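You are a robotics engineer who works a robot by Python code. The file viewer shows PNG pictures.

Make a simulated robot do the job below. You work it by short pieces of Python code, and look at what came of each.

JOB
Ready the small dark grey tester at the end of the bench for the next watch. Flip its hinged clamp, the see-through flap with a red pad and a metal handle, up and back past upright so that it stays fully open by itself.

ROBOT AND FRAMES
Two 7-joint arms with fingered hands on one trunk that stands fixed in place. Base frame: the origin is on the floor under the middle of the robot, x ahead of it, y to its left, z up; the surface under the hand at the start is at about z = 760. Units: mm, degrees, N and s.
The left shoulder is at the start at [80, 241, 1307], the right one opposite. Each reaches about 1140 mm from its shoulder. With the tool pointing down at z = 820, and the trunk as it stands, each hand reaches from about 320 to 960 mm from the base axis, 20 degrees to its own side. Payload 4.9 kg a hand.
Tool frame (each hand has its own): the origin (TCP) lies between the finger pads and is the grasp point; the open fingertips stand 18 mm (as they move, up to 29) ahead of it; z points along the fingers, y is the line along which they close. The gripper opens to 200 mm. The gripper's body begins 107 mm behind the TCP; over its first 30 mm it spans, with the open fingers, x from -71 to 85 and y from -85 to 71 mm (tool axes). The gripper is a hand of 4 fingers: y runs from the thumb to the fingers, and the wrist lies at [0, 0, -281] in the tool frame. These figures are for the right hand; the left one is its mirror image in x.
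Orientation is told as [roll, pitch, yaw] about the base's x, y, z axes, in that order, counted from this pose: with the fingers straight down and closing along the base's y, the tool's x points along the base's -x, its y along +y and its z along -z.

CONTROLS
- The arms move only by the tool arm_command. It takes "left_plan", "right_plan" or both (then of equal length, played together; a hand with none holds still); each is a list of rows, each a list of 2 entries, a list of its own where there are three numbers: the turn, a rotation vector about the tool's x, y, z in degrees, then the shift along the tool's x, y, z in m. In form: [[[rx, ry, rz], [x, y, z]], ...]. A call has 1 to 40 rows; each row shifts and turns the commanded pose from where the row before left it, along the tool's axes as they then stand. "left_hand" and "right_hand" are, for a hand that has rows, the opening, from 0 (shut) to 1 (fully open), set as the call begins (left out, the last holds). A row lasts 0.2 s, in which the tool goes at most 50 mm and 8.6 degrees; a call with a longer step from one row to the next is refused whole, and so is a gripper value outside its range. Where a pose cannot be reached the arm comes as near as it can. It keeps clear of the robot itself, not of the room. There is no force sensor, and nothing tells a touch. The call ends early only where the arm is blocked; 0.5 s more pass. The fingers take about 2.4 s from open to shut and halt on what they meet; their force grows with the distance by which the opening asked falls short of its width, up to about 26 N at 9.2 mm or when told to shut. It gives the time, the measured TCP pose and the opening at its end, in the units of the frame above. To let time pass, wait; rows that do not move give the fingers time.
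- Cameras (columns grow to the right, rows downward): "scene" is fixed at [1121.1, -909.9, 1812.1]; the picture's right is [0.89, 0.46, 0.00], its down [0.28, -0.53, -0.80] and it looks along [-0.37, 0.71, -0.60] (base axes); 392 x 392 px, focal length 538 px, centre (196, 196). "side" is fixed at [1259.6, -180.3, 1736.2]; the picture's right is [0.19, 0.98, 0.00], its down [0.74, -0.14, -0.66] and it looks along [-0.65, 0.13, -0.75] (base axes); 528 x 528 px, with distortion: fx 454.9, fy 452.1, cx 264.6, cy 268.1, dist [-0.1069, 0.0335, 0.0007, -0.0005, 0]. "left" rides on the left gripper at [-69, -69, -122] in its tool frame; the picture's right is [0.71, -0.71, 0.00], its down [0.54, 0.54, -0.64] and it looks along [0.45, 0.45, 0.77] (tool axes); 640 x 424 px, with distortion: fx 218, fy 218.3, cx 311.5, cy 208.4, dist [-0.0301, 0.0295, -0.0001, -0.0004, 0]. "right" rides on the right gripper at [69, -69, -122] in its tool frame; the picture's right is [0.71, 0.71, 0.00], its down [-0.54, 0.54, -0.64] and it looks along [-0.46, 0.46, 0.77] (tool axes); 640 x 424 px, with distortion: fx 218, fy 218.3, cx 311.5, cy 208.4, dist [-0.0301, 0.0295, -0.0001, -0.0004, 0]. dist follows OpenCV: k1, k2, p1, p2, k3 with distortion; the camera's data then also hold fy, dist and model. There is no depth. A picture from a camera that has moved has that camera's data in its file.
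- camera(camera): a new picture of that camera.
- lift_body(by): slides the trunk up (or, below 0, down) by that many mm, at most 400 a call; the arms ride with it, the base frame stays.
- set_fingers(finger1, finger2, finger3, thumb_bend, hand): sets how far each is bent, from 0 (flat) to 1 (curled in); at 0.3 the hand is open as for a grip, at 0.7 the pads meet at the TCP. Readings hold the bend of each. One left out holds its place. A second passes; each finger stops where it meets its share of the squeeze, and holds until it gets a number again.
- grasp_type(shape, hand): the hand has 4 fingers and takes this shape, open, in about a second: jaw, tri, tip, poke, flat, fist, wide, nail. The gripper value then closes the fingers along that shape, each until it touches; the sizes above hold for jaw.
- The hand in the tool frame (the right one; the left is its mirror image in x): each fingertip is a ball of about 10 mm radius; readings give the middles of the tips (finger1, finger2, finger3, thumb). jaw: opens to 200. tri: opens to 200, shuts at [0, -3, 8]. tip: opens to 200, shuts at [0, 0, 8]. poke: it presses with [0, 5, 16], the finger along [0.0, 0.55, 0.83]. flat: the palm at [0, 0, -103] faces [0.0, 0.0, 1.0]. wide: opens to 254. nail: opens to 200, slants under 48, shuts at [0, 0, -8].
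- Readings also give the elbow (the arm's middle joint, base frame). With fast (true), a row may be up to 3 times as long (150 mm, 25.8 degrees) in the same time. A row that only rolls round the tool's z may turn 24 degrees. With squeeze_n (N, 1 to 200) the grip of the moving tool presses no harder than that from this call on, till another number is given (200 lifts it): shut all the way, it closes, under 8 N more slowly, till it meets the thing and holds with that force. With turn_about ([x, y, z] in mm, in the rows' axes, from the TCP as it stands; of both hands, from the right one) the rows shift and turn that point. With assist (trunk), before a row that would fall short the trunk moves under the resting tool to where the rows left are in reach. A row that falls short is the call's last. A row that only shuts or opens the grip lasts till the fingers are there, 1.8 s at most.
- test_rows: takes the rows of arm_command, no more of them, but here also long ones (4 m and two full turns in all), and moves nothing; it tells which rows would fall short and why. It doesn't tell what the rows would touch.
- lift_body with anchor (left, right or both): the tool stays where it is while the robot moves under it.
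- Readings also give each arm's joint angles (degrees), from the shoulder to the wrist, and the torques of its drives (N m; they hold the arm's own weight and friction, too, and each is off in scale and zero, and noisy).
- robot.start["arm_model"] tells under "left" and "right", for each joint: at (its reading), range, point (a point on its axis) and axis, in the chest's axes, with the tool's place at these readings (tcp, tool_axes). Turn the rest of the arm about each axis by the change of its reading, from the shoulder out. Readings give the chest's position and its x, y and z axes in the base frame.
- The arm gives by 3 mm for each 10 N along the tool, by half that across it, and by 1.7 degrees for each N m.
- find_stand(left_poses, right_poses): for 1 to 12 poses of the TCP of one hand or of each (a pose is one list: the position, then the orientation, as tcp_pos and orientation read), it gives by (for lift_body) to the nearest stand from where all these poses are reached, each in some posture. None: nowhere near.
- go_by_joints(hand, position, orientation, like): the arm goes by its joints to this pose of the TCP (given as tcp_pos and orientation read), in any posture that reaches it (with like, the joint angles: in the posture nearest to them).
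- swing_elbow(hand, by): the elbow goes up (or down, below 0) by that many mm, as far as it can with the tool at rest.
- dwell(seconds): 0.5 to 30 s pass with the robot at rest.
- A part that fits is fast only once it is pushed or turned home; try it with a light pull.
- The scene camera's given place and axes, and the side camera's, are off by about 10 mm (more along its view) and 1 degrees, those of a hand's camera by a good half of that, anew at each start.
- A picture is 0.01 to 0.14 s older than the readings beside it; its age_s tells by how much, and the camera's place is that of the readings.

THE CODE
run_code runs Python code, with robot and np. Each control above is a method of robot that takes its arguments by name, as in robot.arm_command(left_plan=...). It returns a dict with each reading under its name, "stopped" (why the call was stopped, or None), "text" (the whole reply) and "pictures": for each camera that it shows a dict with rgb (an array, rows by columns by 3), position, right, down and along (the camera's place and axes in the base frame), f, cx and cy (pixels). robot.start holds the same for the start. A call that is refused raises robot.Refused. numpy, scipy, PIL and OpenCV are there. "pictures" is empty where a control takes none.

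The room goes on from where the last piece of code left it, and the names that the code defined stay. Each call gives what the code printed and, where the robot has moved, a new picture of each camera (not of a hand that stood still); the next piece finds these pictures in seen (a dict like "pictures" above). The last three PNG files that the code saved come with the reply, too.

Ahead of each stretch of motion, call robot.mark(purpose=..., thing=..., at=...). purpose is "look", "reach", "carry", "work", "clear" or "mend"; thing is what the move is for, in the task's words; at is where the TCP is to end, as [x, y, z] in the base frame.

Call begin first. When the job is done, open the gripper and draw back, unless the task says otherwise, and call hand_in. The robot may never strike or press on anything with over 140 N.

Request:
begin()

```text
The code runs in /workdir/runs/start0.
t: 0.0
left_tcp_pos: [396.3, 437.8, 1197.6]
left_orientation: [0.1, 0.1, 0.0]
left_finger_gap: 199.7
left_shape: jaw
left_bend: [0.3, 0.3, 0.3, 0.3]
left_fingertips: [[-109.6, 0.2, 7.8], [0.4, 110.2, 7.7], [109.7, 0.0, 8.0], [-0.6, -109.6, 8.3]]
left_joint angles: [-33.2, 102.1, 68.0, 135.1, -114.0, -96.4, -15.7]
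left_joint torques: [-0.07, 21.95, -13.29, -6.49, 0.28, 0.07, 0.14]
left_elbow: [460.9, 37.3, 1416.2]
right_tcp_pos: [717.9, -392.4, 1158.5]
right_orientation: [0.0, 0.1, 0.1]
right_finger_gap: 200.0
right_shape: jaw
right_bend: [0.3, 0.3, 0.3, 0.3]
right_fingertips: [[109.7, 0.0, 8.3], [-0.2, 108.6, 7.4], [-108.9, -0.3, 8.5], [0.3, -110.5, 8.0]]
right_joint angles: [52.4, 82.9, -64.3, 90.6, 82.3, -115.4, -55.2]
right_joint torques: [-3.08, 31.21, 16.25, 3.35, 0.61, 0.08, -0.08]
right_elbow: [379.8, -573.1, 1270.3]
trunk travel left (down, up): [-325.0, 515.0]
chest position: [5.5, -1.8, 1307.9]
chest axes: [[1.0, 0.0, -0.0046], [0.0, 1.0, 0.0015], [0.0046, -0.0015, 1.0]]
at 0 s; pictures: scene, right, left, side
```

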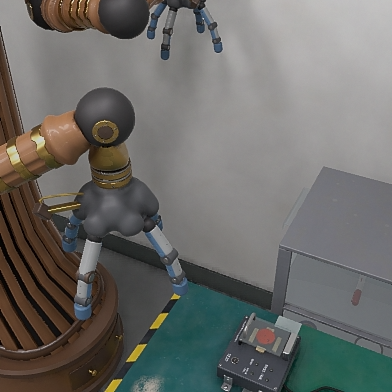

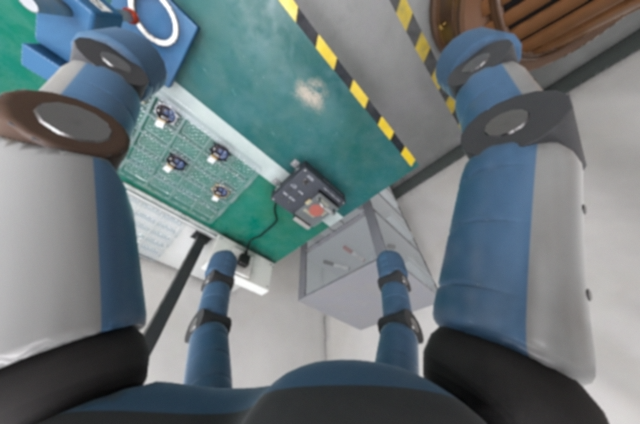

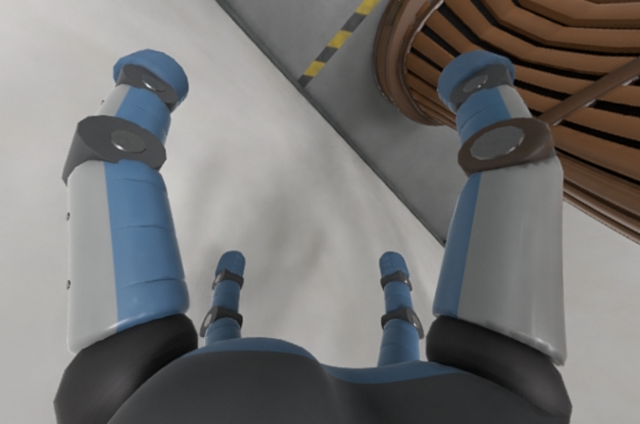

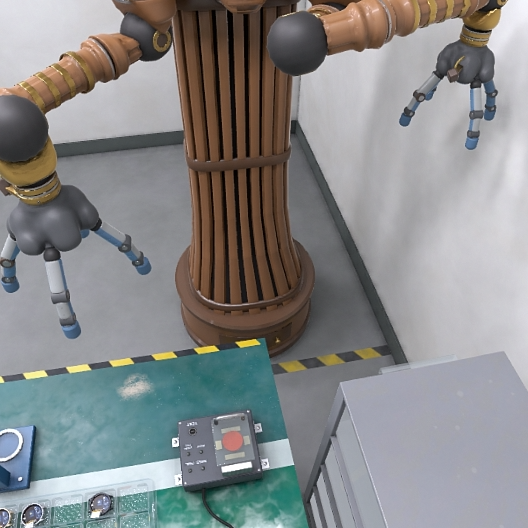

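```python
from PIL import Image
import cv2, json
P=robot.start['pictures']
for k,v in P.items():
    print(k,{a:(b if a!='rgb' else b.shape) for a,b in v.items()})
print({k:v for k,v in robot.start.items() if k not in('pictures','text')})
def crop(p,box,s,name):
    im=Image.fromarray(p['rgb']).crop(box); im=im.resize((im.width*s,im.height*s),Image.BICUBIC); im.save(name)
crop(P['scene'],(205,292,315,392),9,'a.png')
crop(P['side'],(160,395,280,505),8,'b.png')
crop(P['right'],(260,150,360,240),10,'c.png')
```

```text
scene {'position': array([1121.1, -909.9, 1812.1]), 'right': array([0.8873, 0.4612, 0.    ]), 'down': array([ 0.2779, -0.5345, -0.7982]), 'along': array([-0.3681,  0.7082, -0.6024]), 'f': 538.5, 'cx': 196.0, 'cy': 196.0, 'age_s': 0.075, 'rgb': (392, 392, 3)}
right {'position': array([ 650.9, -462.5, 1282.5]), 'right': array([-0.7078,  0.7064,  0.0009]), 'down': array([0.5417, 0.542 , 0.6426]), 'along': array([ 0.4533,  0.4554, -0.7663]), 'f': 218.0, 'cx': 311.5, 'cy': 208.4, 'fy': 218.3, 'dist': array([-0.0301,  0.0295, -0.0001, -0.0004,  0.    ]), 'model': 'radial', 'age_s': 0.028, 'rgb': (424, 640, 3)}
left {'position': array([ 465. ,  367.7, 1317.5]), 'right': array([-0.7072, -0.707 ,  0.0008]), 'down': array([-0.5402,  0.5411,  0.6445]), 'along': array([-0.456 ,  0.4554, -0.7646]), 'f': 218.0, 'cx': 311.5, 'cy': 208.4, 'fy': 218.3, 'dist': array([-0.0301,  0.0295, -0.0001, -0.0004,  0.    ]), 'model': 'radial', 'age_s': 0.054, 'rgb': (424, 640, 3)}
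side {'position': array([1259.6, -180.3, 1736.2]), 'right': array([0.1924, 0.9813, 0.    ]), 'down': array([ 0.7382, -0.1447, -0.6588]), 'along': array([-0.6465,  0.1267, -0.7523]), 'f': 454.9, 'cx': 264.6, 'cy': 268.1, 'fy': 452.1, 'dist': array([-0.1069,  0.0335,  0.0007, -0.0005,  0.    ]), 'model': 'radial', 'age_s': 0.047, 'rgb': (528, 528, 3)}
{'stopped': None, 't': 0.0, 'left_tcp_pos': [396.3, 437.8, 1197.6], 'left_orientation': [0.1, 0.1, 0.0], 'left_finger_gap': 199.7, 'left_shape': 'jaw', 'left_bend': [0.3, 0.3, 0.3, 0.3], 'left_fingertips': [[-109.6, 0.2, 7.8], [0.4, 110.2, 7.7], [109.7, 0.0, 8.0], [-0.6, -109.6, 8.3]], 'left_joint angles': [-33.2, 102.1, 68.0, 135.1, -114.0, -96.4, -15.7], 'left_joint torques': [-0.07, 21.95, -13.29, -6.49, 0.28, 0.07, 0.14], 'left_elbow': [460.9, 37.3, 1416.2], 'right_tcp_pos': [717.9, -392.4, 1158.5], 'right_orientation': [0.0, 0.1, 0.1], 'right_finger_gap': 200.0, 'right_shape': 'jaw', 'right_bend': [0.3, 0.3, 0.3, 0.3], 'right_fingertips': [[109.7, 0.0, 8.3], [-0.2, 108.6, 7.4], [-108.9, -0.3, 8.5], [0.3, -110.5, 8.0]], 'right_joint angles': [52.4, 82.9, -64.3, 90.6, 82.3, -115.4, -55.2], 'right_joint torques': [-3.08, 31.21, 16.25, 3.35, 0.61, 0.08, -0.08], 'right_elbow': [379.8, -573.1, 1270.3], 'trunk travel left (down, up)': [-325.0, 515.0], 'chest position': [5.5, -1.8, 1307.9], 'chest axes': [[1.0, 0.0, -0.0046], [0.0, 1.0, 0.0015], [0.0046, -0.0015, 1.0]], 'arm_model': {'left': {'at': [-33.17, 102.09, 67.96, 135.12, -114.03, -96.42, -15.65], 'range': [[-107.0, 107.0], [-66.0, 124.0], [-147.0, 147.0], [2.0, 147.0], [-164.0, 164.0], [-115.0, 115.0], [-172.0, 172.0]], 'point': [[73.4, 243.1, 110.4], [73.9, 242.9, 0.1], [183.6, 171.2, 28.9], [457.7, 37.7, 111.1], [459.0, 172.6, 142.4], [383.5, 441.2, 172.6], [384.0, 441.1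, 102.6]], 'axis': [[-0.0046, 0.0015, 1.0], [-0.5472, -0.837, -0.0013], [-0.8175, 0.5347, -0.2141], [-0.372, -0.2065, 0.905], [0.269, -0.9571, -0.1078], [0.9629, 0.2698, 0.0074], [-0.0083, 0.0019, 1.0]], 'slides': [False, False, False, False, False, False, False], 'tcp': [385.8, 440.7, -108.1], 'tool_axes': [[-1.0, 0.0, -0.0083], [0.0, 1.0, -0.0019], [0.0083, -0.0019, -1.0]]}, 'right': {'at': [52.42, 82.95, -64.34, 90.57, 82.28, -115.39, -55.23], 'range': [[-107.0, 107.0], [-66.0, 124.0], [-147.0, 147.0], [2.0, 147.0], [-164.0, 164.0], [-115.0, 115.0], [-172.0, 172.0]], 'point': [[73.4, -238.8, 111.2], [73.9, -239.0, 0.9], [155.2, -344.5, -15.1], [375.7, -569.8, -34.4], [498.6, -534.0, 18.2], [706.0, -389.1, 139.9], [706.6, -389.3, 69.9]], 'axis': [[0.0046, -0.0015, -1.0], [-0.7925, -0.6098, -0.0028], [0.6058, -0.7867, -0.1188], [-0.2799, -0.3505, 0.8938], [0.7387, 0.516, 0.4337], [0.5701, -0.8216, 0.0066], [0.0082, -0.0023, -1.0]], 'slides': [False, False, False, False, False, False, False], 'tcp': [708.3, -389.7, -140.8], 'tool_axes': [[-1.0, 0.0002, -0.0082], [0.0002, 1.0, -0.0023], [0.0082, -0.0023, -1.0]]}}}
at 0 s; pictures: a.png, b.png, c.png
```

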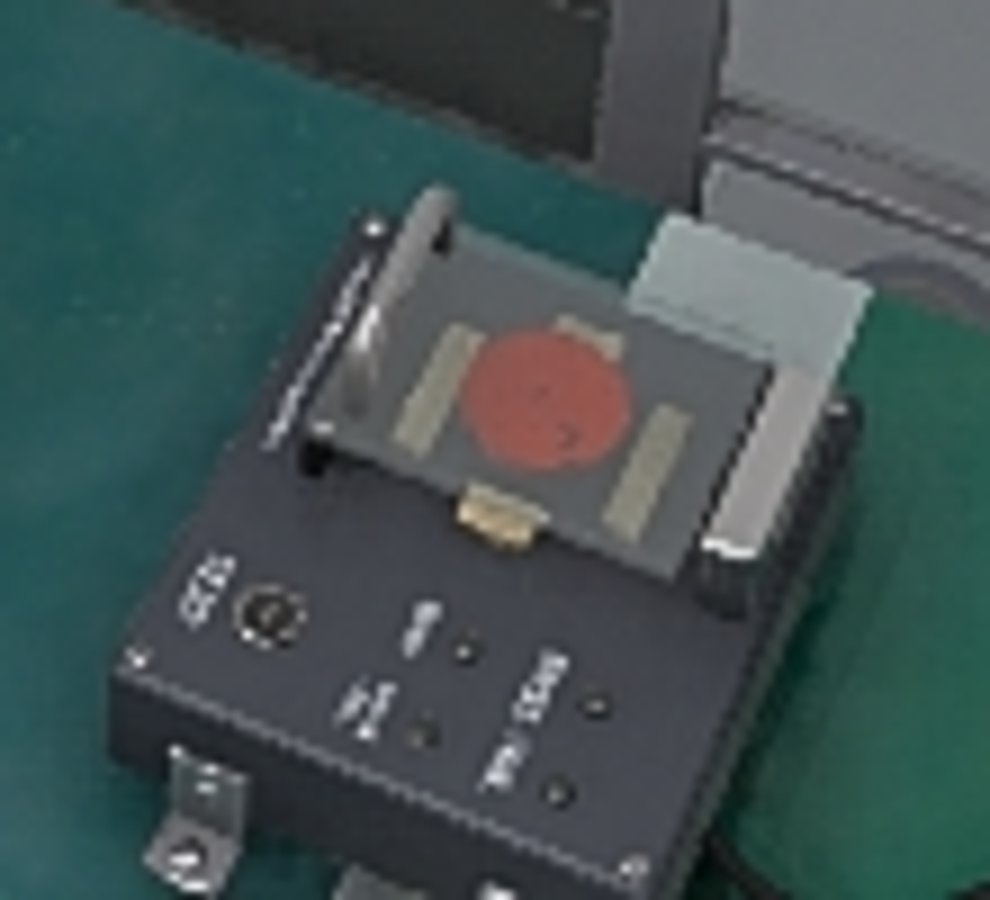

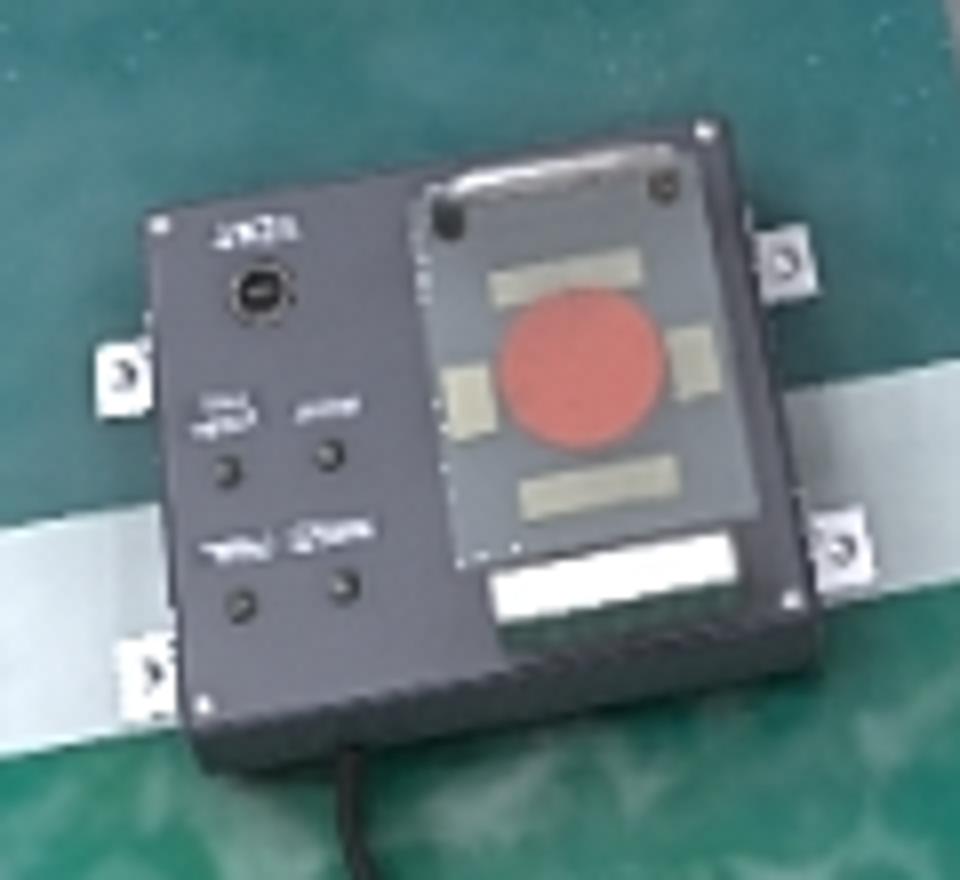

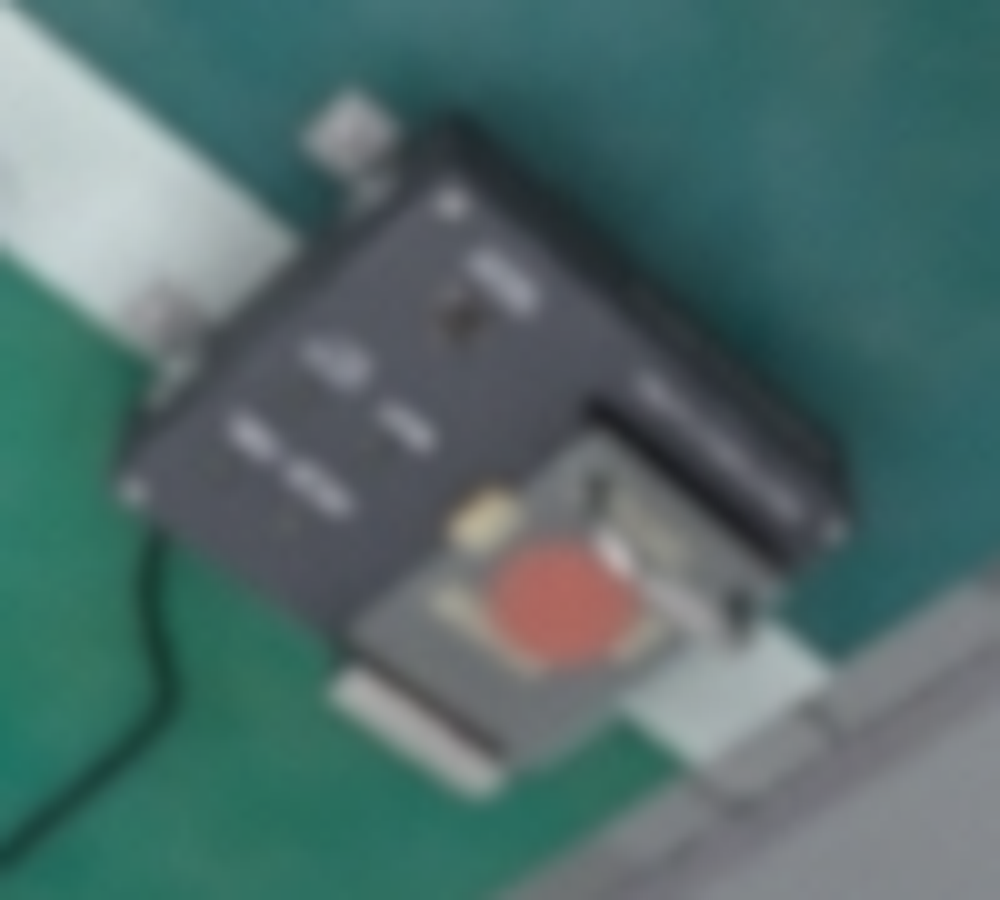

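```python
from scipy.optimize import least_squares
from scipy.spatial.transform import Rotation as Rot
def ray(p,uv):
    K=np.array([[p['f'],0,p['cx']],[0,p.get('fy',p['f']),p['cy']],[0,0,1]])
    d=np.array(p.get('dist',np.zeros(5)),float)
    n=cv2.undistortPointsIter(np.array([[uv]],float),K,d,None,None,(3,50,1e-9))[0,0]
    v=n[0]*p['right']+n[1]*p['down']+p['along']
    return np.array(p['position']),v/np.linalg.norm(v)
def proj(p,X):
    X=np.atleast_2d(X)-p['position']
    x=X@p['right']/(X@p['along']); y=X@p['down']/(X@p['along'])
    k1,k2,p1,p2,k3=p.get('dist',np.zeros(5))
    r2=x*x+y*y; g=1+k1*r2+k2*r2**2+k3*r2**3
    xd=x*g+2*p1*x*y+p2*(r2+2*x*x); yd=y*g+p1*(r2+2*y*y)+2*p2*x*y
    return np.c_[p['f']*xd+p['cx'],p.get('fy',p['f'])*yd+p['cy']]
def tri(obs):
    A=np.zeros((3,3));b=np.zeros(3)
    rs=[ray(p,uv) for p,uv in obs]
    for o,v in rs:
        M=np.eye(3)-np.outer(v,v);A+=M;b+=M@o
    X=np.linalg.solve(A,b)
    return X,[round(float(np.linalg.norm(np.cross(X-o,v))),1) for o,v in rs]
def onz(p,uv,z):
    o,v=ray(p,uv);return o+v*(z-o[2])/v[2]
S=lambda u,v:(P['scene'],(205+u/9,292+v/9))
D=lambda u,v:(P['side'],(160+u/8,395+v/8))
R_=lambda u,v:(P['right'],(260+u/10,150+v/10))
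pts={'A':[S(135,660),D(159,223),R_(452,200)],
'B':[S(373,228),D(706,130),R_(833,528)],
'C':[S(838,407),D(793,598)],
'D':[S(632,868),D(203,705),R_(132,490)],
'red':[S(546,398),D(582,367),R_(565,602)],
'btn':[S(268,615),D(260,292),R_(460,318)],
'h_r':[S(355,350),D(445,185),R_(600,535)],
'h_l':[S(440,195),D(675,152),R_(735,635)],
'hinge_r':[S(727,548),D(497,597),R_(345,682)],
'hinge_l':[S(808,372),D(735,557),R_(492,785)],
'fl_near_r':[S(305,425),D(412,195),R_(595,432)],
'fl_far_r':[S(675,578),D(458,570),R_(350,635)],
'fl_far_l':[S(772,362),D(760,517),R_(515,770)],
'foot':[S(188,858),D(122,377),R_(350,135)],
}
for k,o in pts.items():
    X,e=tri(o);print(k,X.round(1),e, tri(o[:2])[0].round(1))
```

```text
A [ 852.2 -278.6  827.5] [14.8, 12.0, 8.7] [ 859.  -278.   842.8]
B [ 852.1 -134.   826.2] [17.2, 12.6, 9.5] [ 859.4 -136.3  844.9]
C [ 982.7 -136.7  848.3] [12.5, 12.5] [ 982.7 -136.7  848.3]
D [ 976.2 -277.3  827.6] [15.4, 12.2, 9.5] [ 982.  -277.4  846.3]
red [ 914.4 -175.2  840.4] [17.3, 12.9, 9.8] [ 921.4 -177.3  860.6]
btn [ 875.3 -253.8  827.8] [15.6, 12.5, 9.1] [ 882.5 -254.1  845.3]
h_r [ 874.5 -203.4  869.6] [15.5, 11.0, 9.0] [ 880.1 -203.5  884.5]
h_l [ 874.7 -147.3  864. ] [17.9, 10.4, 12.0] [ 879.1 -146.5  879.3]
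hinge_r [ 970.5 -203.6  850.9] [16.7, 12.5, 9.8] [ 976.3 -205.1  870.6]
hinge_l [ 971.1 -146.3  850. ] [17.8, 13.0, 10.2] [ 977.1 -149.2  871.5]
fl_near_r [ 865.8 -212.9  846.2] [15.9, 10.8, 10.1] [ 872.1 -212.7  862.6]
fl_far_r [ 960.9 -211.9  844.9] [15.8, 12.3, 9.0] [ 966.9 -213.5  864.1]
fl_far_l [ 962.6 -141.6  845.6] [17.0, 11.1, 10.6] [ 966.  -141.4  860.6]
foot [ 875.2 -295.3  786.9] [14.4, 12.7, 8.4] [ 882.3 -295.3  803.6]
at 0 s; pictures: none, as the robot has not moved
```

```python
from PIL import ImageDraw
def Rtool(o):
    return Rot.from_euler('xyz',o,degrees=True).as_matrix()@np.diag([-1,1,-1.])
def tips(r,h):
    return np.array(r[h+'_tcp_pos'])+np.array(r[h+'_fingertips'])@Rtool(r[h+'_orientation']).T
T0=np.r_[tips(robot.start,'right'),tips(robot.start,'left')]
def show(p,pts,s,name,box=None):
    im=Image.fromarray(p['rgb'])
    if box is None: box=(0,0,im.width,im.height)
    im=im.crop(box); im=im.resize((im.width*s,im.height*s),Image.BICUBIC)
    d=ImageDraw.Draw(im)
    if len(pts):
      for i,(u,v) in enumerate(proj(p,pts)):
        u=(u-box[0])*s;v=(v-box[1])*s
        d.ellipse([u-2,v-2,u+2,v+2],fill='red');d.text((u+4,v),str(i),fill='yellow')
    im.save(name)
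show(P['scene'],T0,3,'a.png');show(P['side'],T0,3,'b.png');show(P['right'],T0[:4],2,'c.png')
print(proj(P['scene'],T0),proj(P['side'],T0),proj(P['right'],T0[:4]))
```

```text
[[ 73.74968184 257.61776081]
 [158.4662885  240.00969508]
 [182.11704581 300.96448697]
 [ 86.29546409 323.95387879]
 [222.22473129  59.45596891]
 [205.29847343  40.2196339 ]
 [156.87611446  46.10388116]
 [170.62025416  66.30987118]] [[ 85.77723454 233.95005895]
 [144.99631891 268.44316792]
 [ 77.135445   330.47132904]
 [ 16.92613063 287.24414232]
 [472.95353167 139.99890214]
 [490.59060504 111.25288369]
 [429.96508518  92.64562994]
 [407.79049484 118.54577744]] [[463.17836378  74.30389522]
 [391.83377954 258.19931071]
 [234.96877565 257.26684422]
 [165.46394866  72.80208534]]
at 0 s; pictures: a.png, b.png, c.png
```

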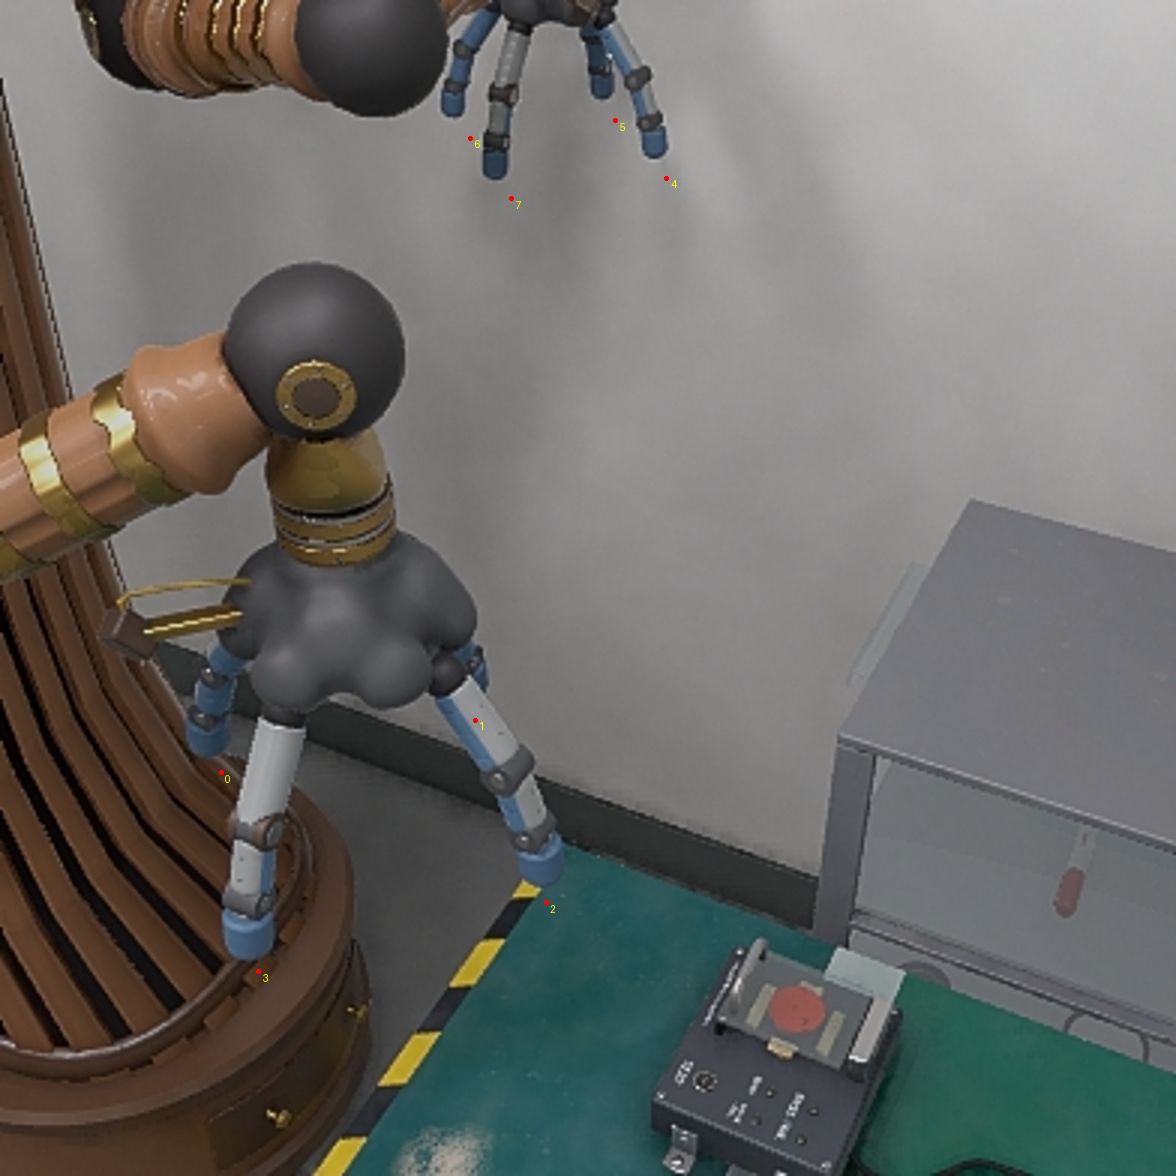

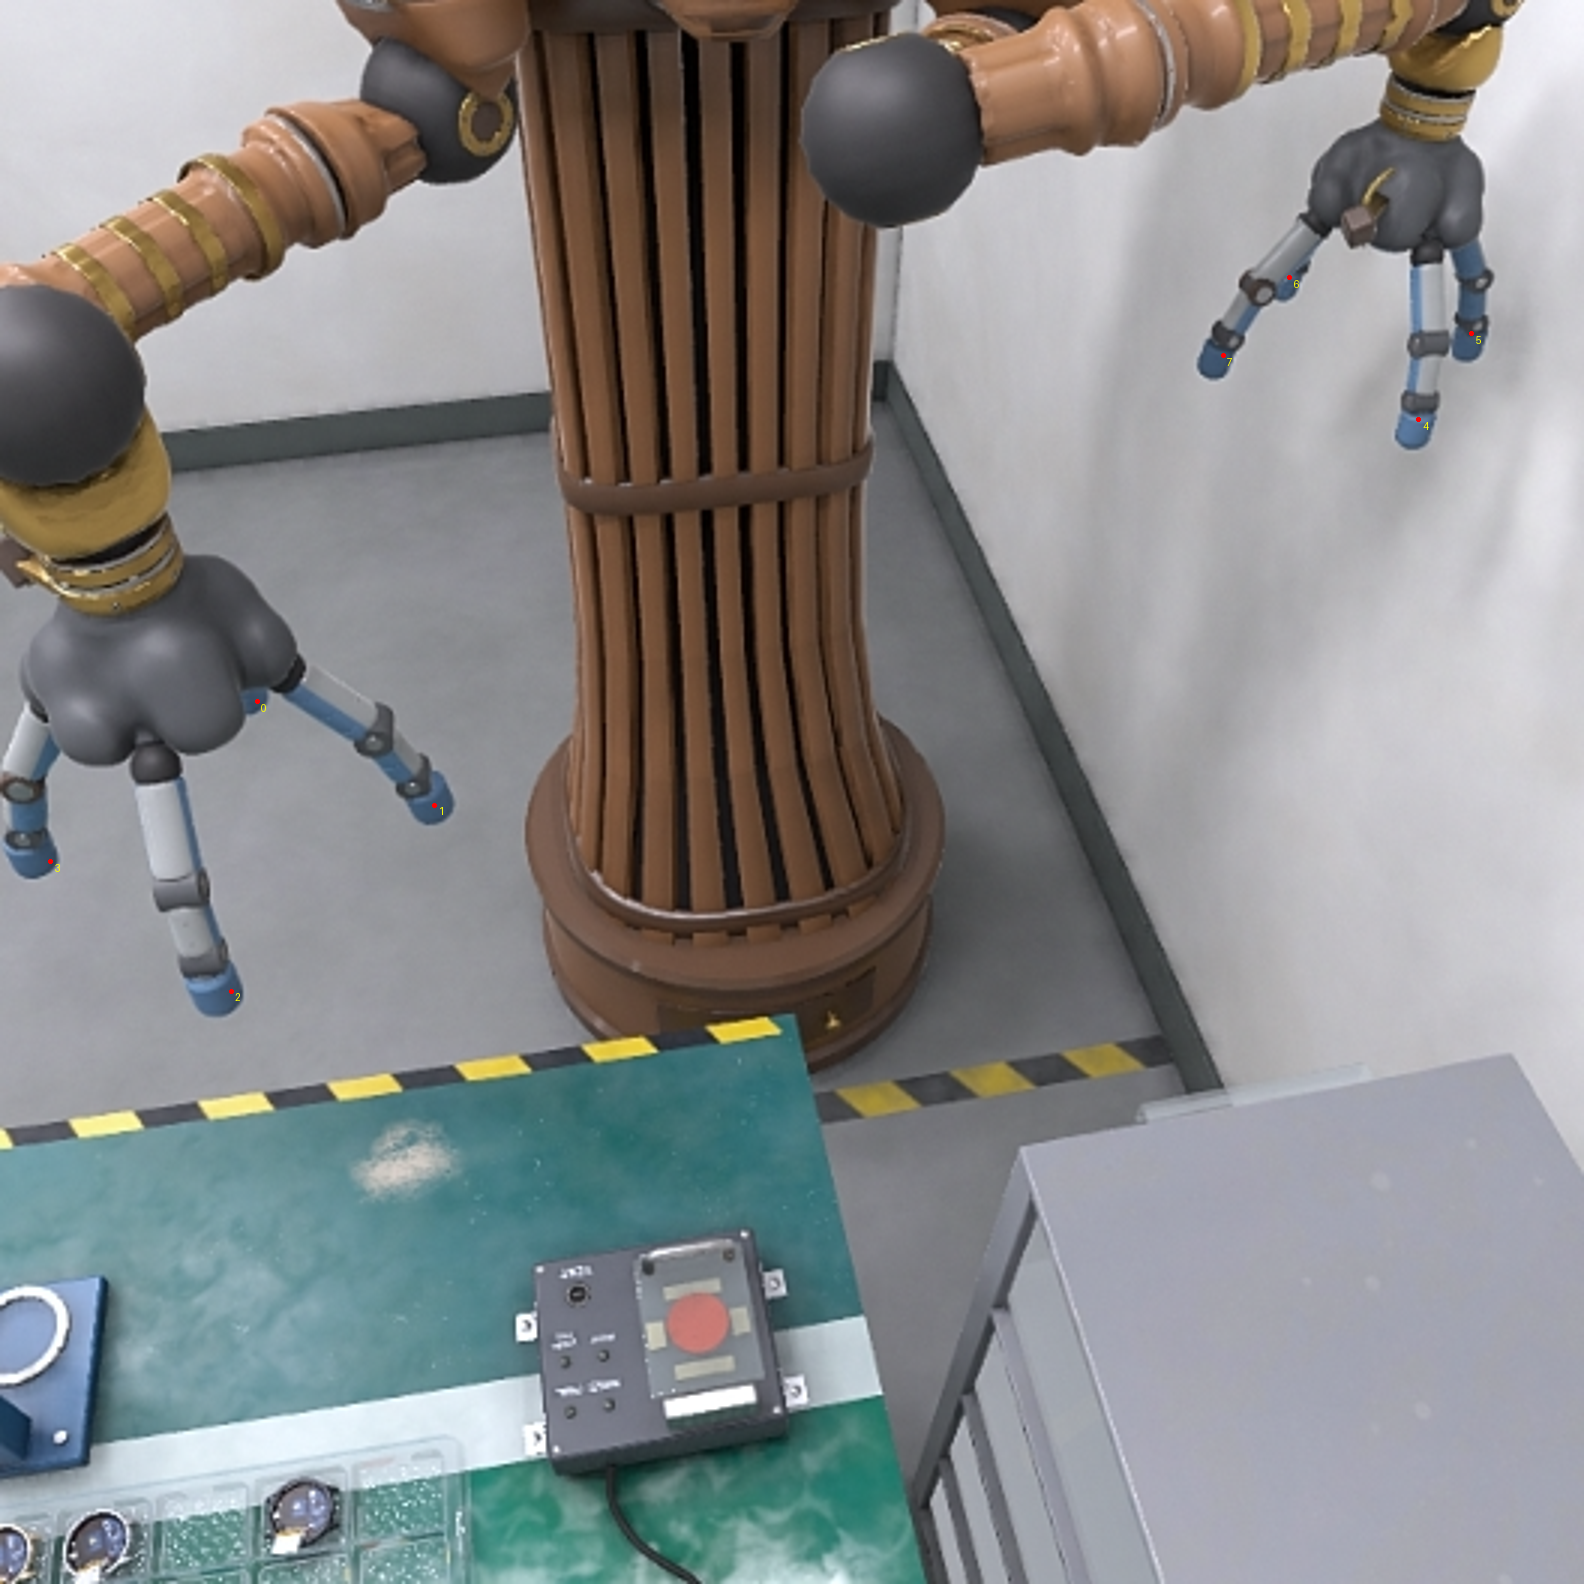

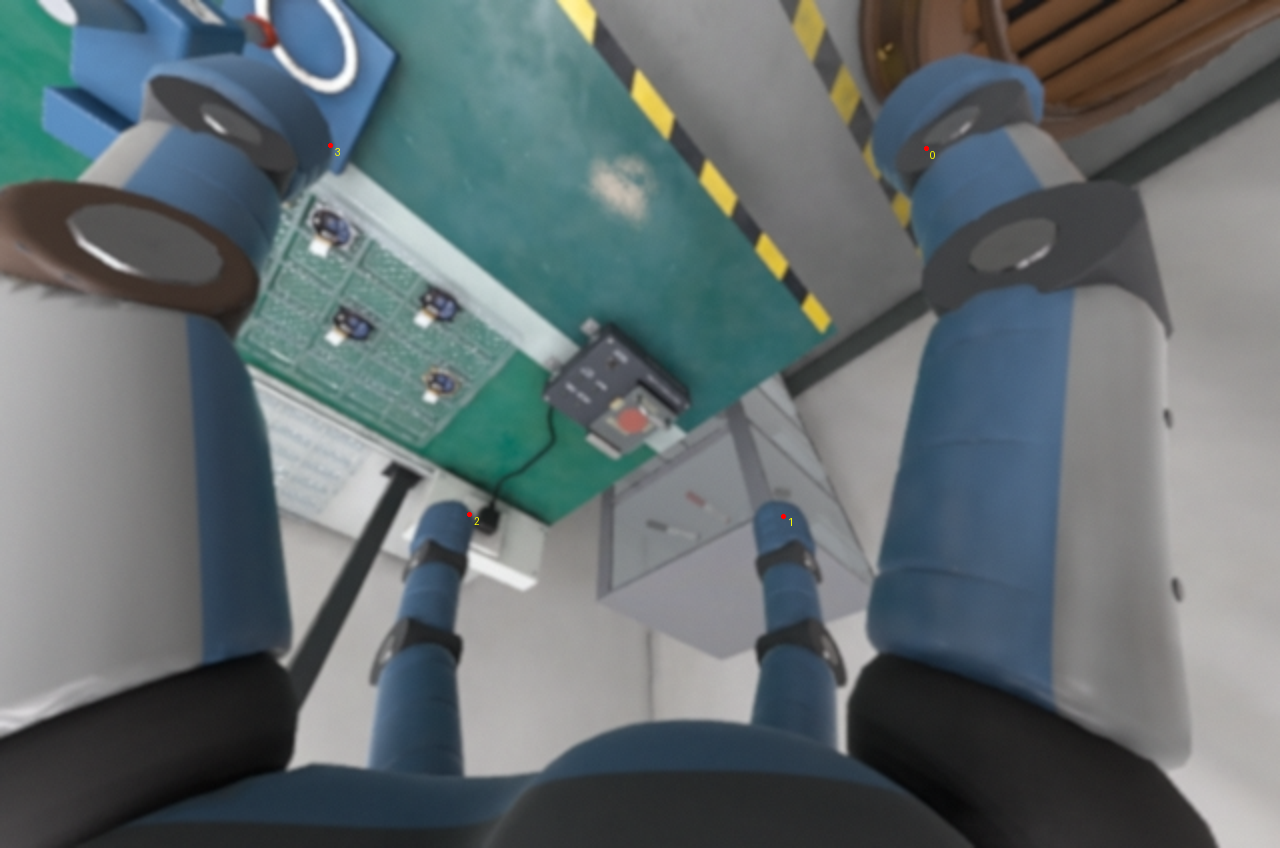

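```python
r0=robot.start
wr=np.array(r0['right_tcp_pos'])+Rtool(r0['right_orientation'])@[0,0,-281]
le=np.array(r0['left_elbow'])
known=[('scene',T0[0],(208/3,738/3),1),('scene',T0[2],(541/3,864/3),1),('scene',T0[3],(248/3,938/3),1),('scene',T0[4],(654/3,146/3),.7),('scene',T0[5],(602/3,87/3),.7),('scene',T0[6],(453/3,104/3),.7),('scene',T0[7],(495/3,167/3),.7),('scene',wr,(315/3,351/3),2),('scene',le,(372/3,42/3),2),
('side',T0[1],(432/3,803/3),1),('side',T0[2],(217/3,992/3),1),('side',T0[3],(32/3,857/3),1),('side',T0[4],(1414/3,432/3),.7),('side',T0[5],(1467/3,345/3),.7),('side',T0[7],(1214/3,363/3),.7),('side',le,(892/3,130/3),2),
('right',T0[1],(783/2,527/2),2),('right',T0[2],(443/2,527/2),2)]
name={id(P[k]):k for k in P}
obs={k:[(name[id(p)],uv) for p,uv in o] for k,o in pts.items()}
obs['tcorner']=[('side',(793/3,1014/3)),('right',(836/2,330/2))]
obs['cab1']=[('scene',(838/3,737/3)),('side',(1021/3,1149/3))]
obs['cab2']=[('scene',(972/3,499/3)),('side',(1511/3,1053/3))]
obs['stain']=[('side',(405/3,1162/3)),('right',(620/2,187/2))]
obs['tape_n']=[('scene',(205+668/9,292+212/9)),('side',(862/3,1316/3)),('right',(260+83.5,150+67.5))]
obs['tape_f']=[('scene',(205+873/9,292+285/9)),('side',(882/3,1394/3))]
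obs['w1']=[('side',(303/3,1510/3)),('right',(438/2,303/2))]
def corr(p,c):
    q=dict(p);Rm=Rot.from_rotvec(c[3:6],degrees=True).as_matrix()
    B=np.c_[p['right'],p['down'],p['along']]
    q['position']=p['position']+B@c[:3];B2=B@Rm
    q['right'],q['down'],q['along']=B2.T
    return q
cams=['scene','side','right'];keys=list(obs)
def res(x):
    C={k:corr(P[k],x[6*i:6*i+6]) for i,k in enumerate(cams)}
    X=x[18:].reshape(-1,3);r=[]
    for c,Xk,uv,s in known: r+=list((proj(C[c],Xk)[0]-uv)/s)
    for k,Xk in zip(keys,X):
        s=0.4 if k in('A','B','C','D','red','btn') else 1.0
        for c,uv in obs[k]: r+=list((proj(C[c],Xk)[0]-uv)/s)
        if k in('tcorner','stain','tape_n','tape_f'): r.append((Xk[2]-760)/4)
    r+=list(x[:6]/[10,10,20,1,1,1])+list(x[6:12]/[10,10,20,1,1,1])+list(x[12:18]/[4,4,6,.6,.6,.6])
    return np.array(r)
x0=np.r_[np.zeros(18),np.concatenate([tri([(P[c],uv) for c,uv in obs[k]])[0] for k in keys])]
sol=least_squares(res,x0,loss='soft_l1')
print(sol.x[:18].reshape(3,6).round(2),sol.cost)
for k,X in zip(keys,sol.x[18:].reshape(-1,3)):print(k,X.round(1))
print(res(sol.x)[:36].round(1))
CC={k:sol.x[6*i:6*i+6] for i,k in enumerate(cams)}
```

```text
[[-0.11  8.14  2.29 -0.8   0.4   0.43]
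 [-3.19 -0.58  4.16  0.12  0.61 -0.65]
 [ 5.3  -2.89 12.56 -0.29  0.05  0.25]] 23.884793343391685
A [ 853.8 -272.   803.9]
B [ 854.1 -125.8  804.2]
C [ 980.3 -125.5  804. ]
D [ 979.6 -271.4  804.2]
red [ 917.2 -167.9  818.4]
btn [ 877.4 -247.1  804.7]
h_r [ 876.4 -196.4  848.4]
h_l [ 875.6 -138.2  841.9]
hinge_r [ 973.8 -196.9  828.9]
hinge_l [ 974.5 -138.9  828.4]
fl_near_r [ 867.6 -205.6  824. ]
fl_far_r [ 964.1 -205.4  822.7]
fl_far_l [ 964.9 -132.7  822.4]
foot [ 877.2 -288.9  761.4]
tcorner [650.4 -51.1 759.8]
cab1 [858.2  68.7 872.9]
cab2 [860.3 451.8 880. ]
stain [ 730.6 -374.7  759.7]
tape_n [912.3 -49.8 760.1]
tape_f [970.3 -49.  760.3]
w1 [ 981.  -444.9  768.8]
[ 0.8  0.6 -1.2  0.6  0.7 -0.5 -0.7 -0.6 -0.4  0.2  1.   0.9  1.  -0.4
 -0.1 -0.3 -1.6 -2.4 -2.9  0.7 -0.5 -0.4  0.6  0.2 -0.4 -0.6 -0.4  0.2
  2.2  0.3  0.4 -2.1 -0.2 -0.3  1.6 -0.4]
at 0 s; pictures: none, as the robot has not moved
```

```python
from scipy.spatial.transform import Slerp
def rows_from(poses,start):
    p0,R0=start;rows=[]
    for p,R in poses:
        rows.append([list(map(float,Rot.from_matrix(R0.T@R).as_rotvec(degrees=True))),list(map(float,R0.T@(np.array(p)-p0)/1000))])
        p0,R0=np.array(p,float),R
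    return rows
def line(a,b,n,ease=True):
    sl=Slerp([0,1],Rot.from_matrix([a[1],b[1]]));out=[]
    for i in range(1,n+1):
        s=i/n
        if ease: s=0.5-0.5*np.cos(np.pi*s)
        out.append((a[0]+(np.array(b[0])-a[0])*s,sl(s).as_matrix()))
    return out
def pose(r): return (np.array(r['right_tcp_pos'],float),Rtool(r['right_orientation']))
cur=pose(robot.start)
pre=(np.array([856,-168,925.]),Rtool([0,-10,0]))
g=(np.array([876,-168,835.]),Rtool([0,-10,0]))
H=np.array([971,-168,822.])
arc=[]
for th in np.arange(5,126,5):
    p=H+Rot.from_euler('y',th,degrees=True).apply(g[0]-H)
    arc.append((p,Rtool([0,-(10+20*th/120),0])))
print(arc[-1][0],arc[17][0])
t=robot.test_rows(right_plan=rows_from(line(cur,pre,8)+line(pre,g,4)+arc,cur));print(t['text'])
Cr=corr(P['right'],CC['right'])
print('post',onz(Cr,(202,238),770),'plug',onz(Cr,(244,260),790),'table far',onz(Cr,(275,262),760))
```

```text
[1036.13873803 -168.          892.36295053] [ 984. -168.  917.]
every row is in reach
right fingertips at the last pose, as now bent (base frame): [[947.0, -168.0, 831.0], [1041.0, -59.0, 887.0], [1135.0, -169.0, 943.0], [1041.0, -278.0, 887.0]]
post [1306.77963002 -325.65777101  770.        ] plug [1283.77359952 -166.45015248  790.        ] table far [1249.07847082  -55.67923678  760.        ]
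at 0 s; pictures: scene, side
```

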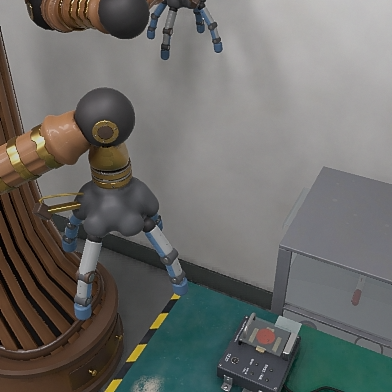

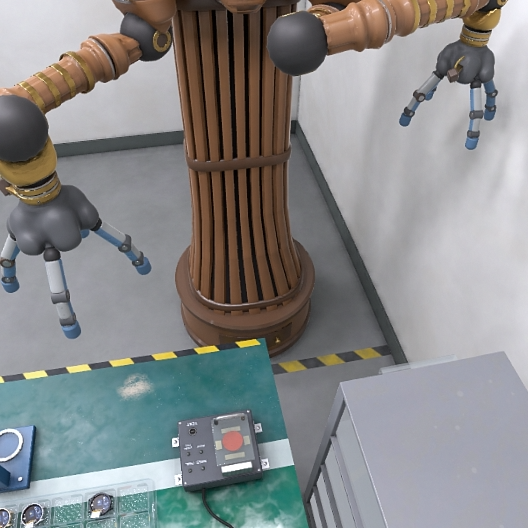

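```python
pre=(np.array([862,-168,912.]),Rtool([0,-10,0]))
robot.mark(purpose='reach',thing="the clamp's metal handle",at=[862,-168,912])
r=robot.grasp_type(shape='tip',hand='right');print(r['right_fingertips'],r['right_tcp_pos'])
r=robot.arm_command(right_plan=rows_from(line(cur,pre,13),cur),right_hand=0.52)
print(r['text']);cmd=pre;r1=r
```

```text
[[143.1, 0.7, -11.0], [-0.2, 108.6, 7.4], [-142.2, 0.5, -11.4], [0.3, -110.5, 8.0]] [717.5, -392.3, 1158.3]
t: 4.7
left_tcp_pos: [396.5, 438.2, 1197.2]
left_orientation: [0.1, 0.1, 0.0]
left_finger_gap: 199.8
left_shape: jaw
left_bend: [0.3, 0.3, 0.3, 0.3]
left_fingertips: [[-109.6, 0.2, 7.8], [0.4, 110.2, 7.7], [109.7, 0.0, 8.0], [-0.6, -109.6, 8.3]]
left_joint angles: [-33.3, 102.2, 67.7, 135.1, -114.3, -96.4, -15.6]
left_joint torques: [-0.21, 22.23, -12.6, -6.71, 0.33, 0.14, 0.09]
left_elbow: [463.5, 31.5, 1414.9]
right_tcp_pos: [864.1, -165.9, 914.8]
right_orientation: [0.1, -9.9, -0.2]
right_finger_gap: 103.0
right_shape: tip
right_bend: [0.0, 0.49, 0.0, 0.49]
right_fingertips: [[145.6, 0.0, -14.1], [0.1, 61.7, 7.6], [-146.0, -1.0, -13.8], [-0.1, -62.1, 8.5]]
right_joint angles: [29.4, 77.9, -87.6, 72.9, 70.6, -81.3, -45.8]
right_joint torques: [-2.6, 35.94, 16.58, 4.34, 0.36, 0.19, 0.03]
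right_elbow: [480.6, -420.6, 1212.5]
right joints allow a turn about the tool's z of: [280.0, -120.0]
trunk travel left (down, up): [-325.0, 515.0]
chest position: [6.6, -0.9, 1305.2]
chest axes: [[1.0, 0.0, -0.0051], [0.0, 1.0, 0.0006], [0.0051, -0.0006, 1.0]]
at 5 s; pictures: scene, right, side
```

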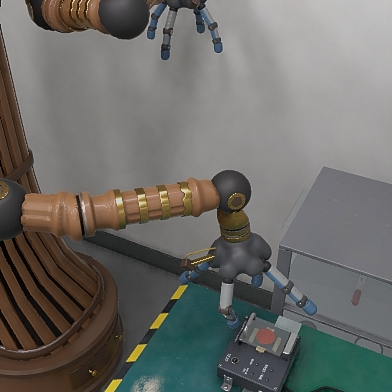

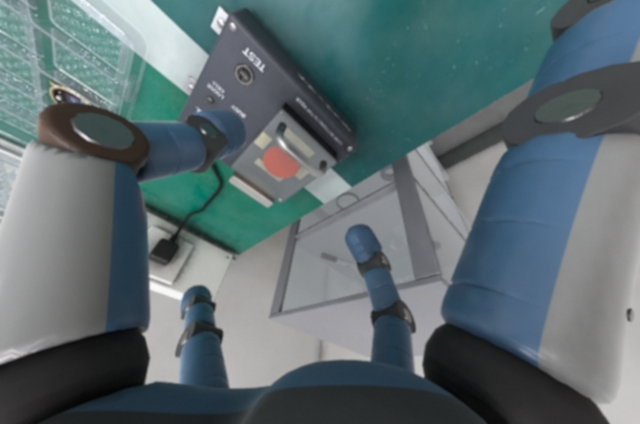

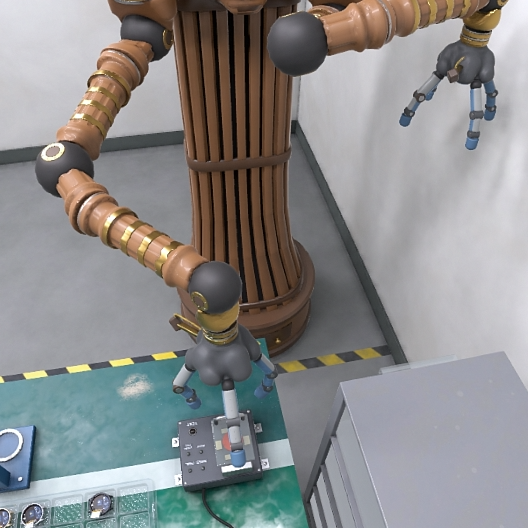

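```python
def avg(cam,n=8):
    ps=[robot.camera(camera=cam) for i in range(n)]
    q=dict(ps[-1]['pictures'][cam]);q['rgb']=np.mean([p['pictures'][cam]['rgb'] for p in ps],0).round().astype(np.uint8)
    return q,ps[-1]
Q={}
for c in cams: Q[c],rq=avg(c)
print(rq['text']);print({a:b for a,b in Q['right'].items() if a!='rgb'})
def crop(p,box,s,name,sharp=0,gam=1):
    a=p['rgb'].astype(np.float32)
    if sharp: a=a+sharp*(a-cv2.GaussianBlur(a,(0,0),1.2))
    a=255*(np.clip(a,0,255)/255)**gam
    im=Image.fromarray(a.astype(np.uint8)).crop(box); im=im.resize((im.width*s,im.height*s),Image.LANCZOS); im.save(name)
crop(Q['right'],(215,90,365,220),8,'a.png',1.0,0.8)
crop(Q['scene'],(175,240,325,392),7,'b.png')
crop(Q['side'],(160,340,300,500),7,'c.png')
```

```text
taken
{'position': array([ 773.8, -236.3, 1024.9]), 'right': array([-0.6938,  0.7095, -0.1234]), 'down': array([0.4242, 0.5411, 0.7262]), 'along': array([ 0.582 ,  0.4514, -0.6764]), 'f': 218.0, 'cx': 311.5, 'cy': 208.4, 'fy': 218.3, 'dist': array([-0.0301,  0.0295, -0.0001, -0.0004,  0.    ]), 'model': 'radial', 'age_s': 0.031}
at 5 s; pictures: a.png, b.png, c.png
```

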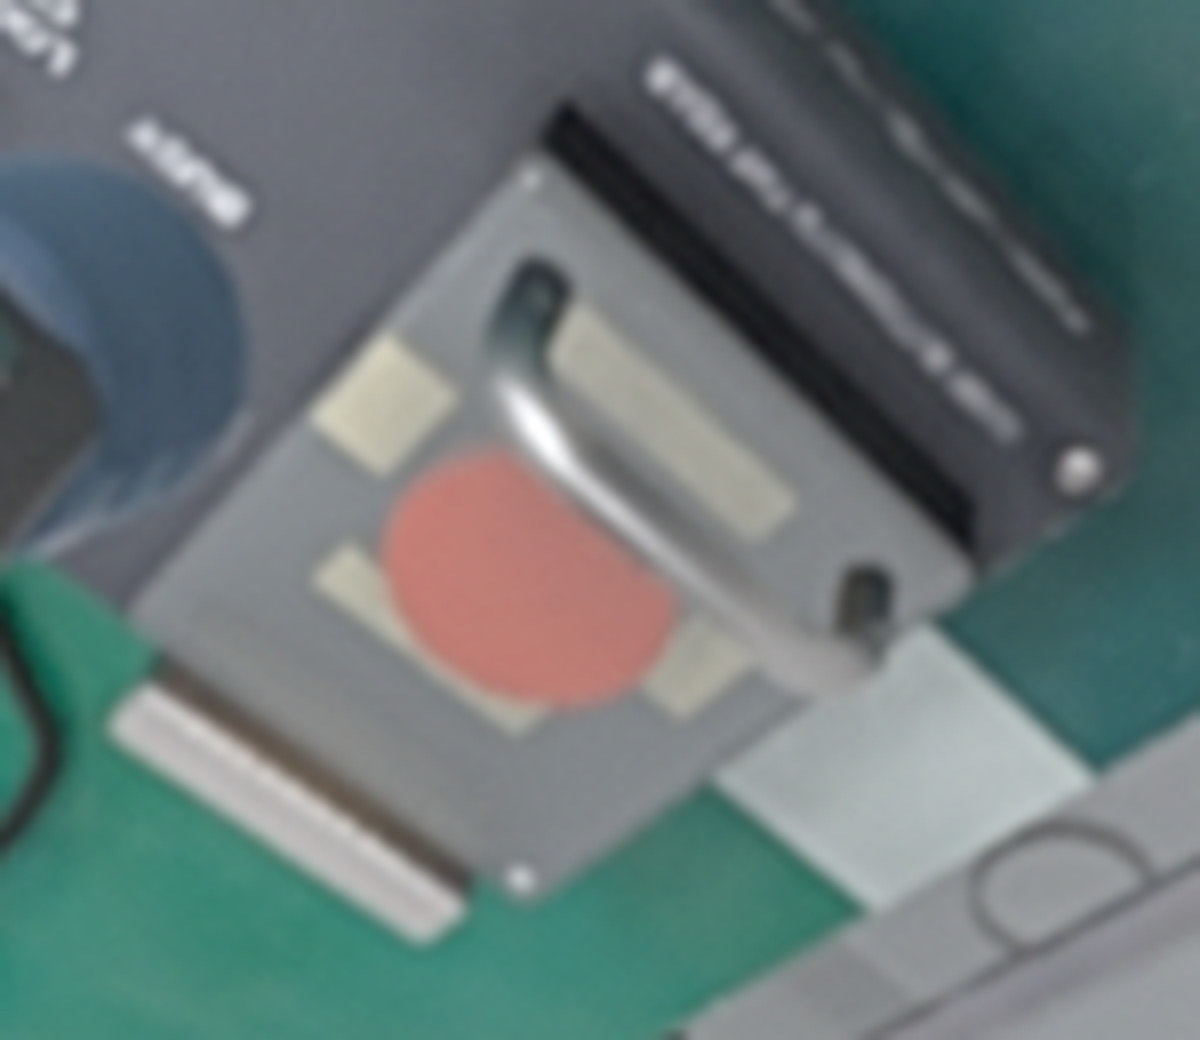

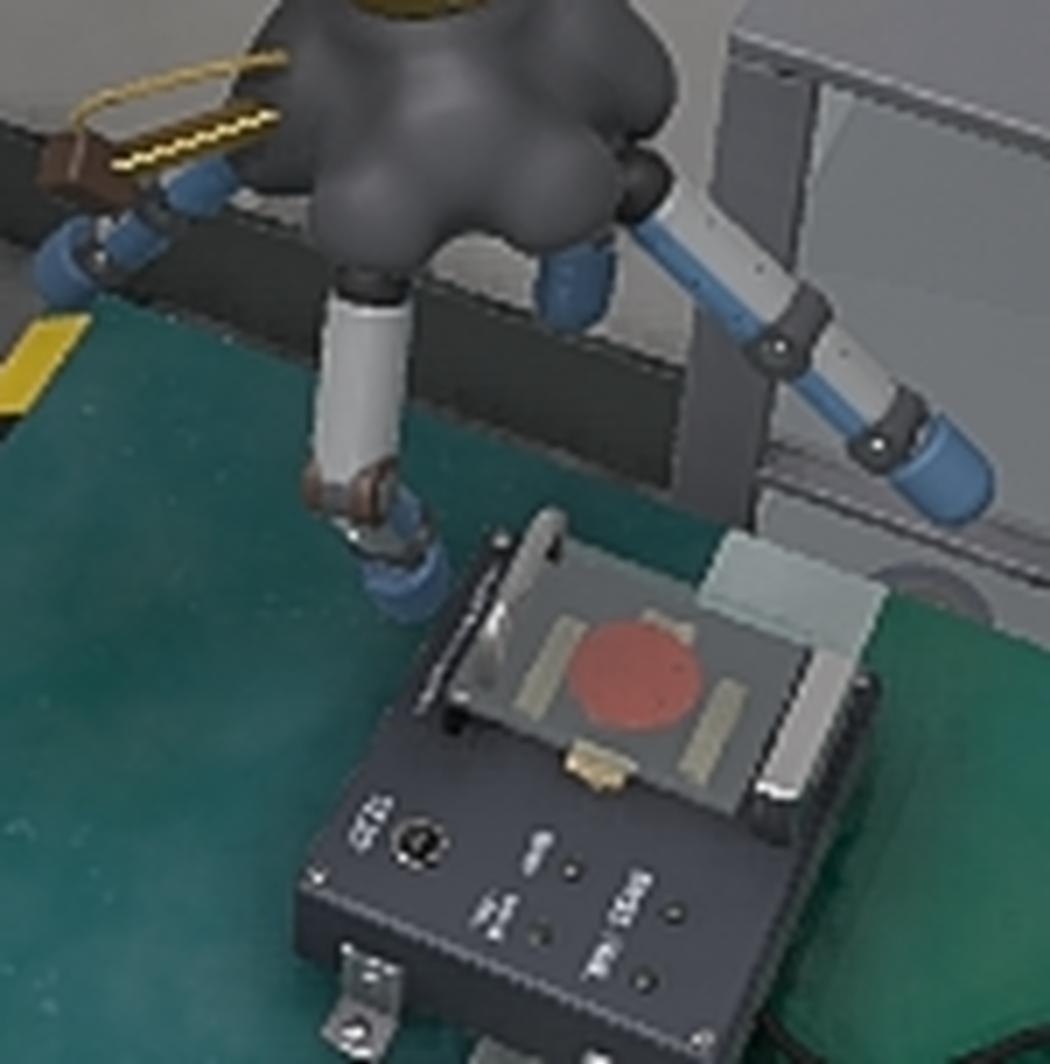

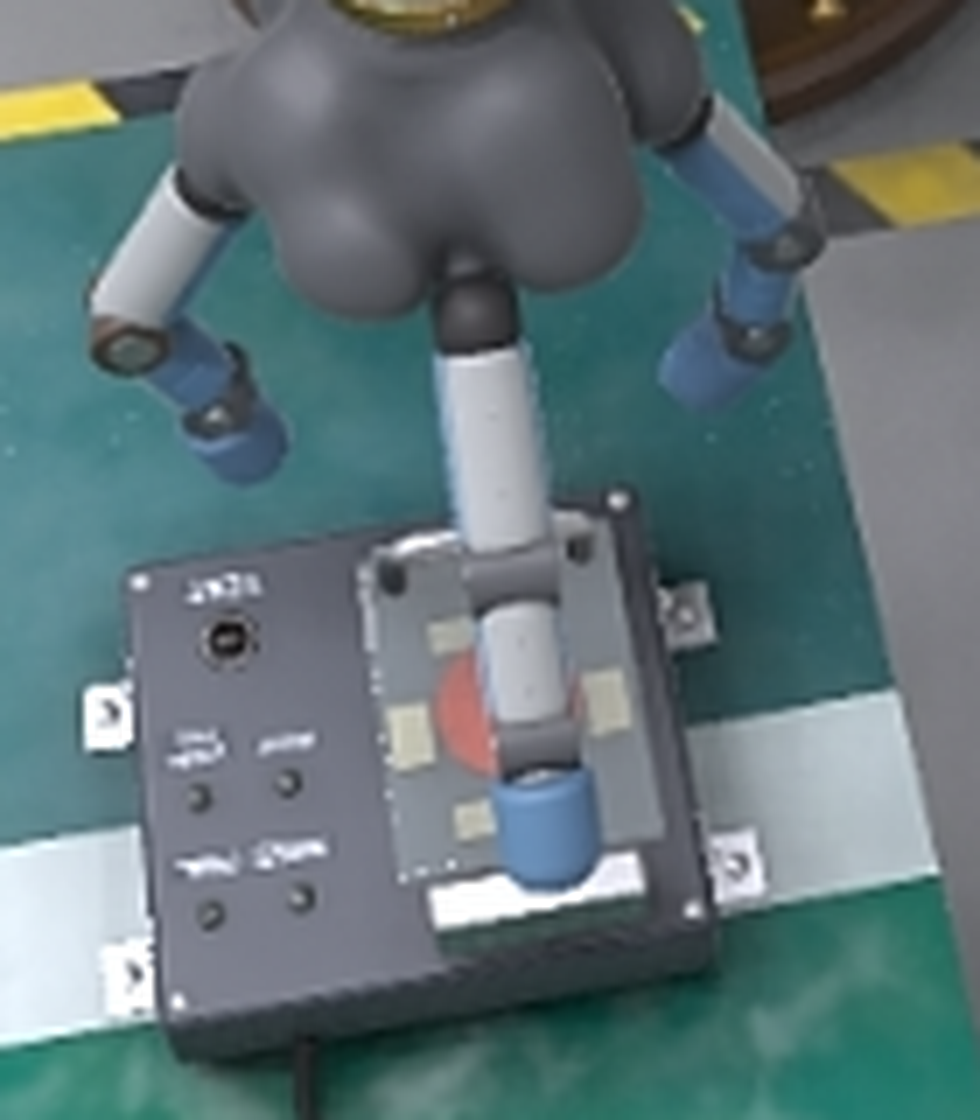

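```python
crop(Q['right'],(160,0,400,270),5,'a.png',1.0,0.8)
T1=tips(r1,'right');print(T1)
show(corr(Q['scene'],CC['scene']),T1,7,'b.png',(175,240,325,392))
show(corr(Q['side'],CC['side']),T1,7,'c.png',(160,340,300,500))
```

```text
[[ 718.24468819 -165.41547613  903.65714334]
 [ 865.50504567 -104.19135805  907.40207085]
 [1005.54920722 -167.41784313  953.4944173 ]
 [ 865.46181362 -227.99020202  906.33700542]]
at 5 s; pictures: a.png, b.png, c.png
```

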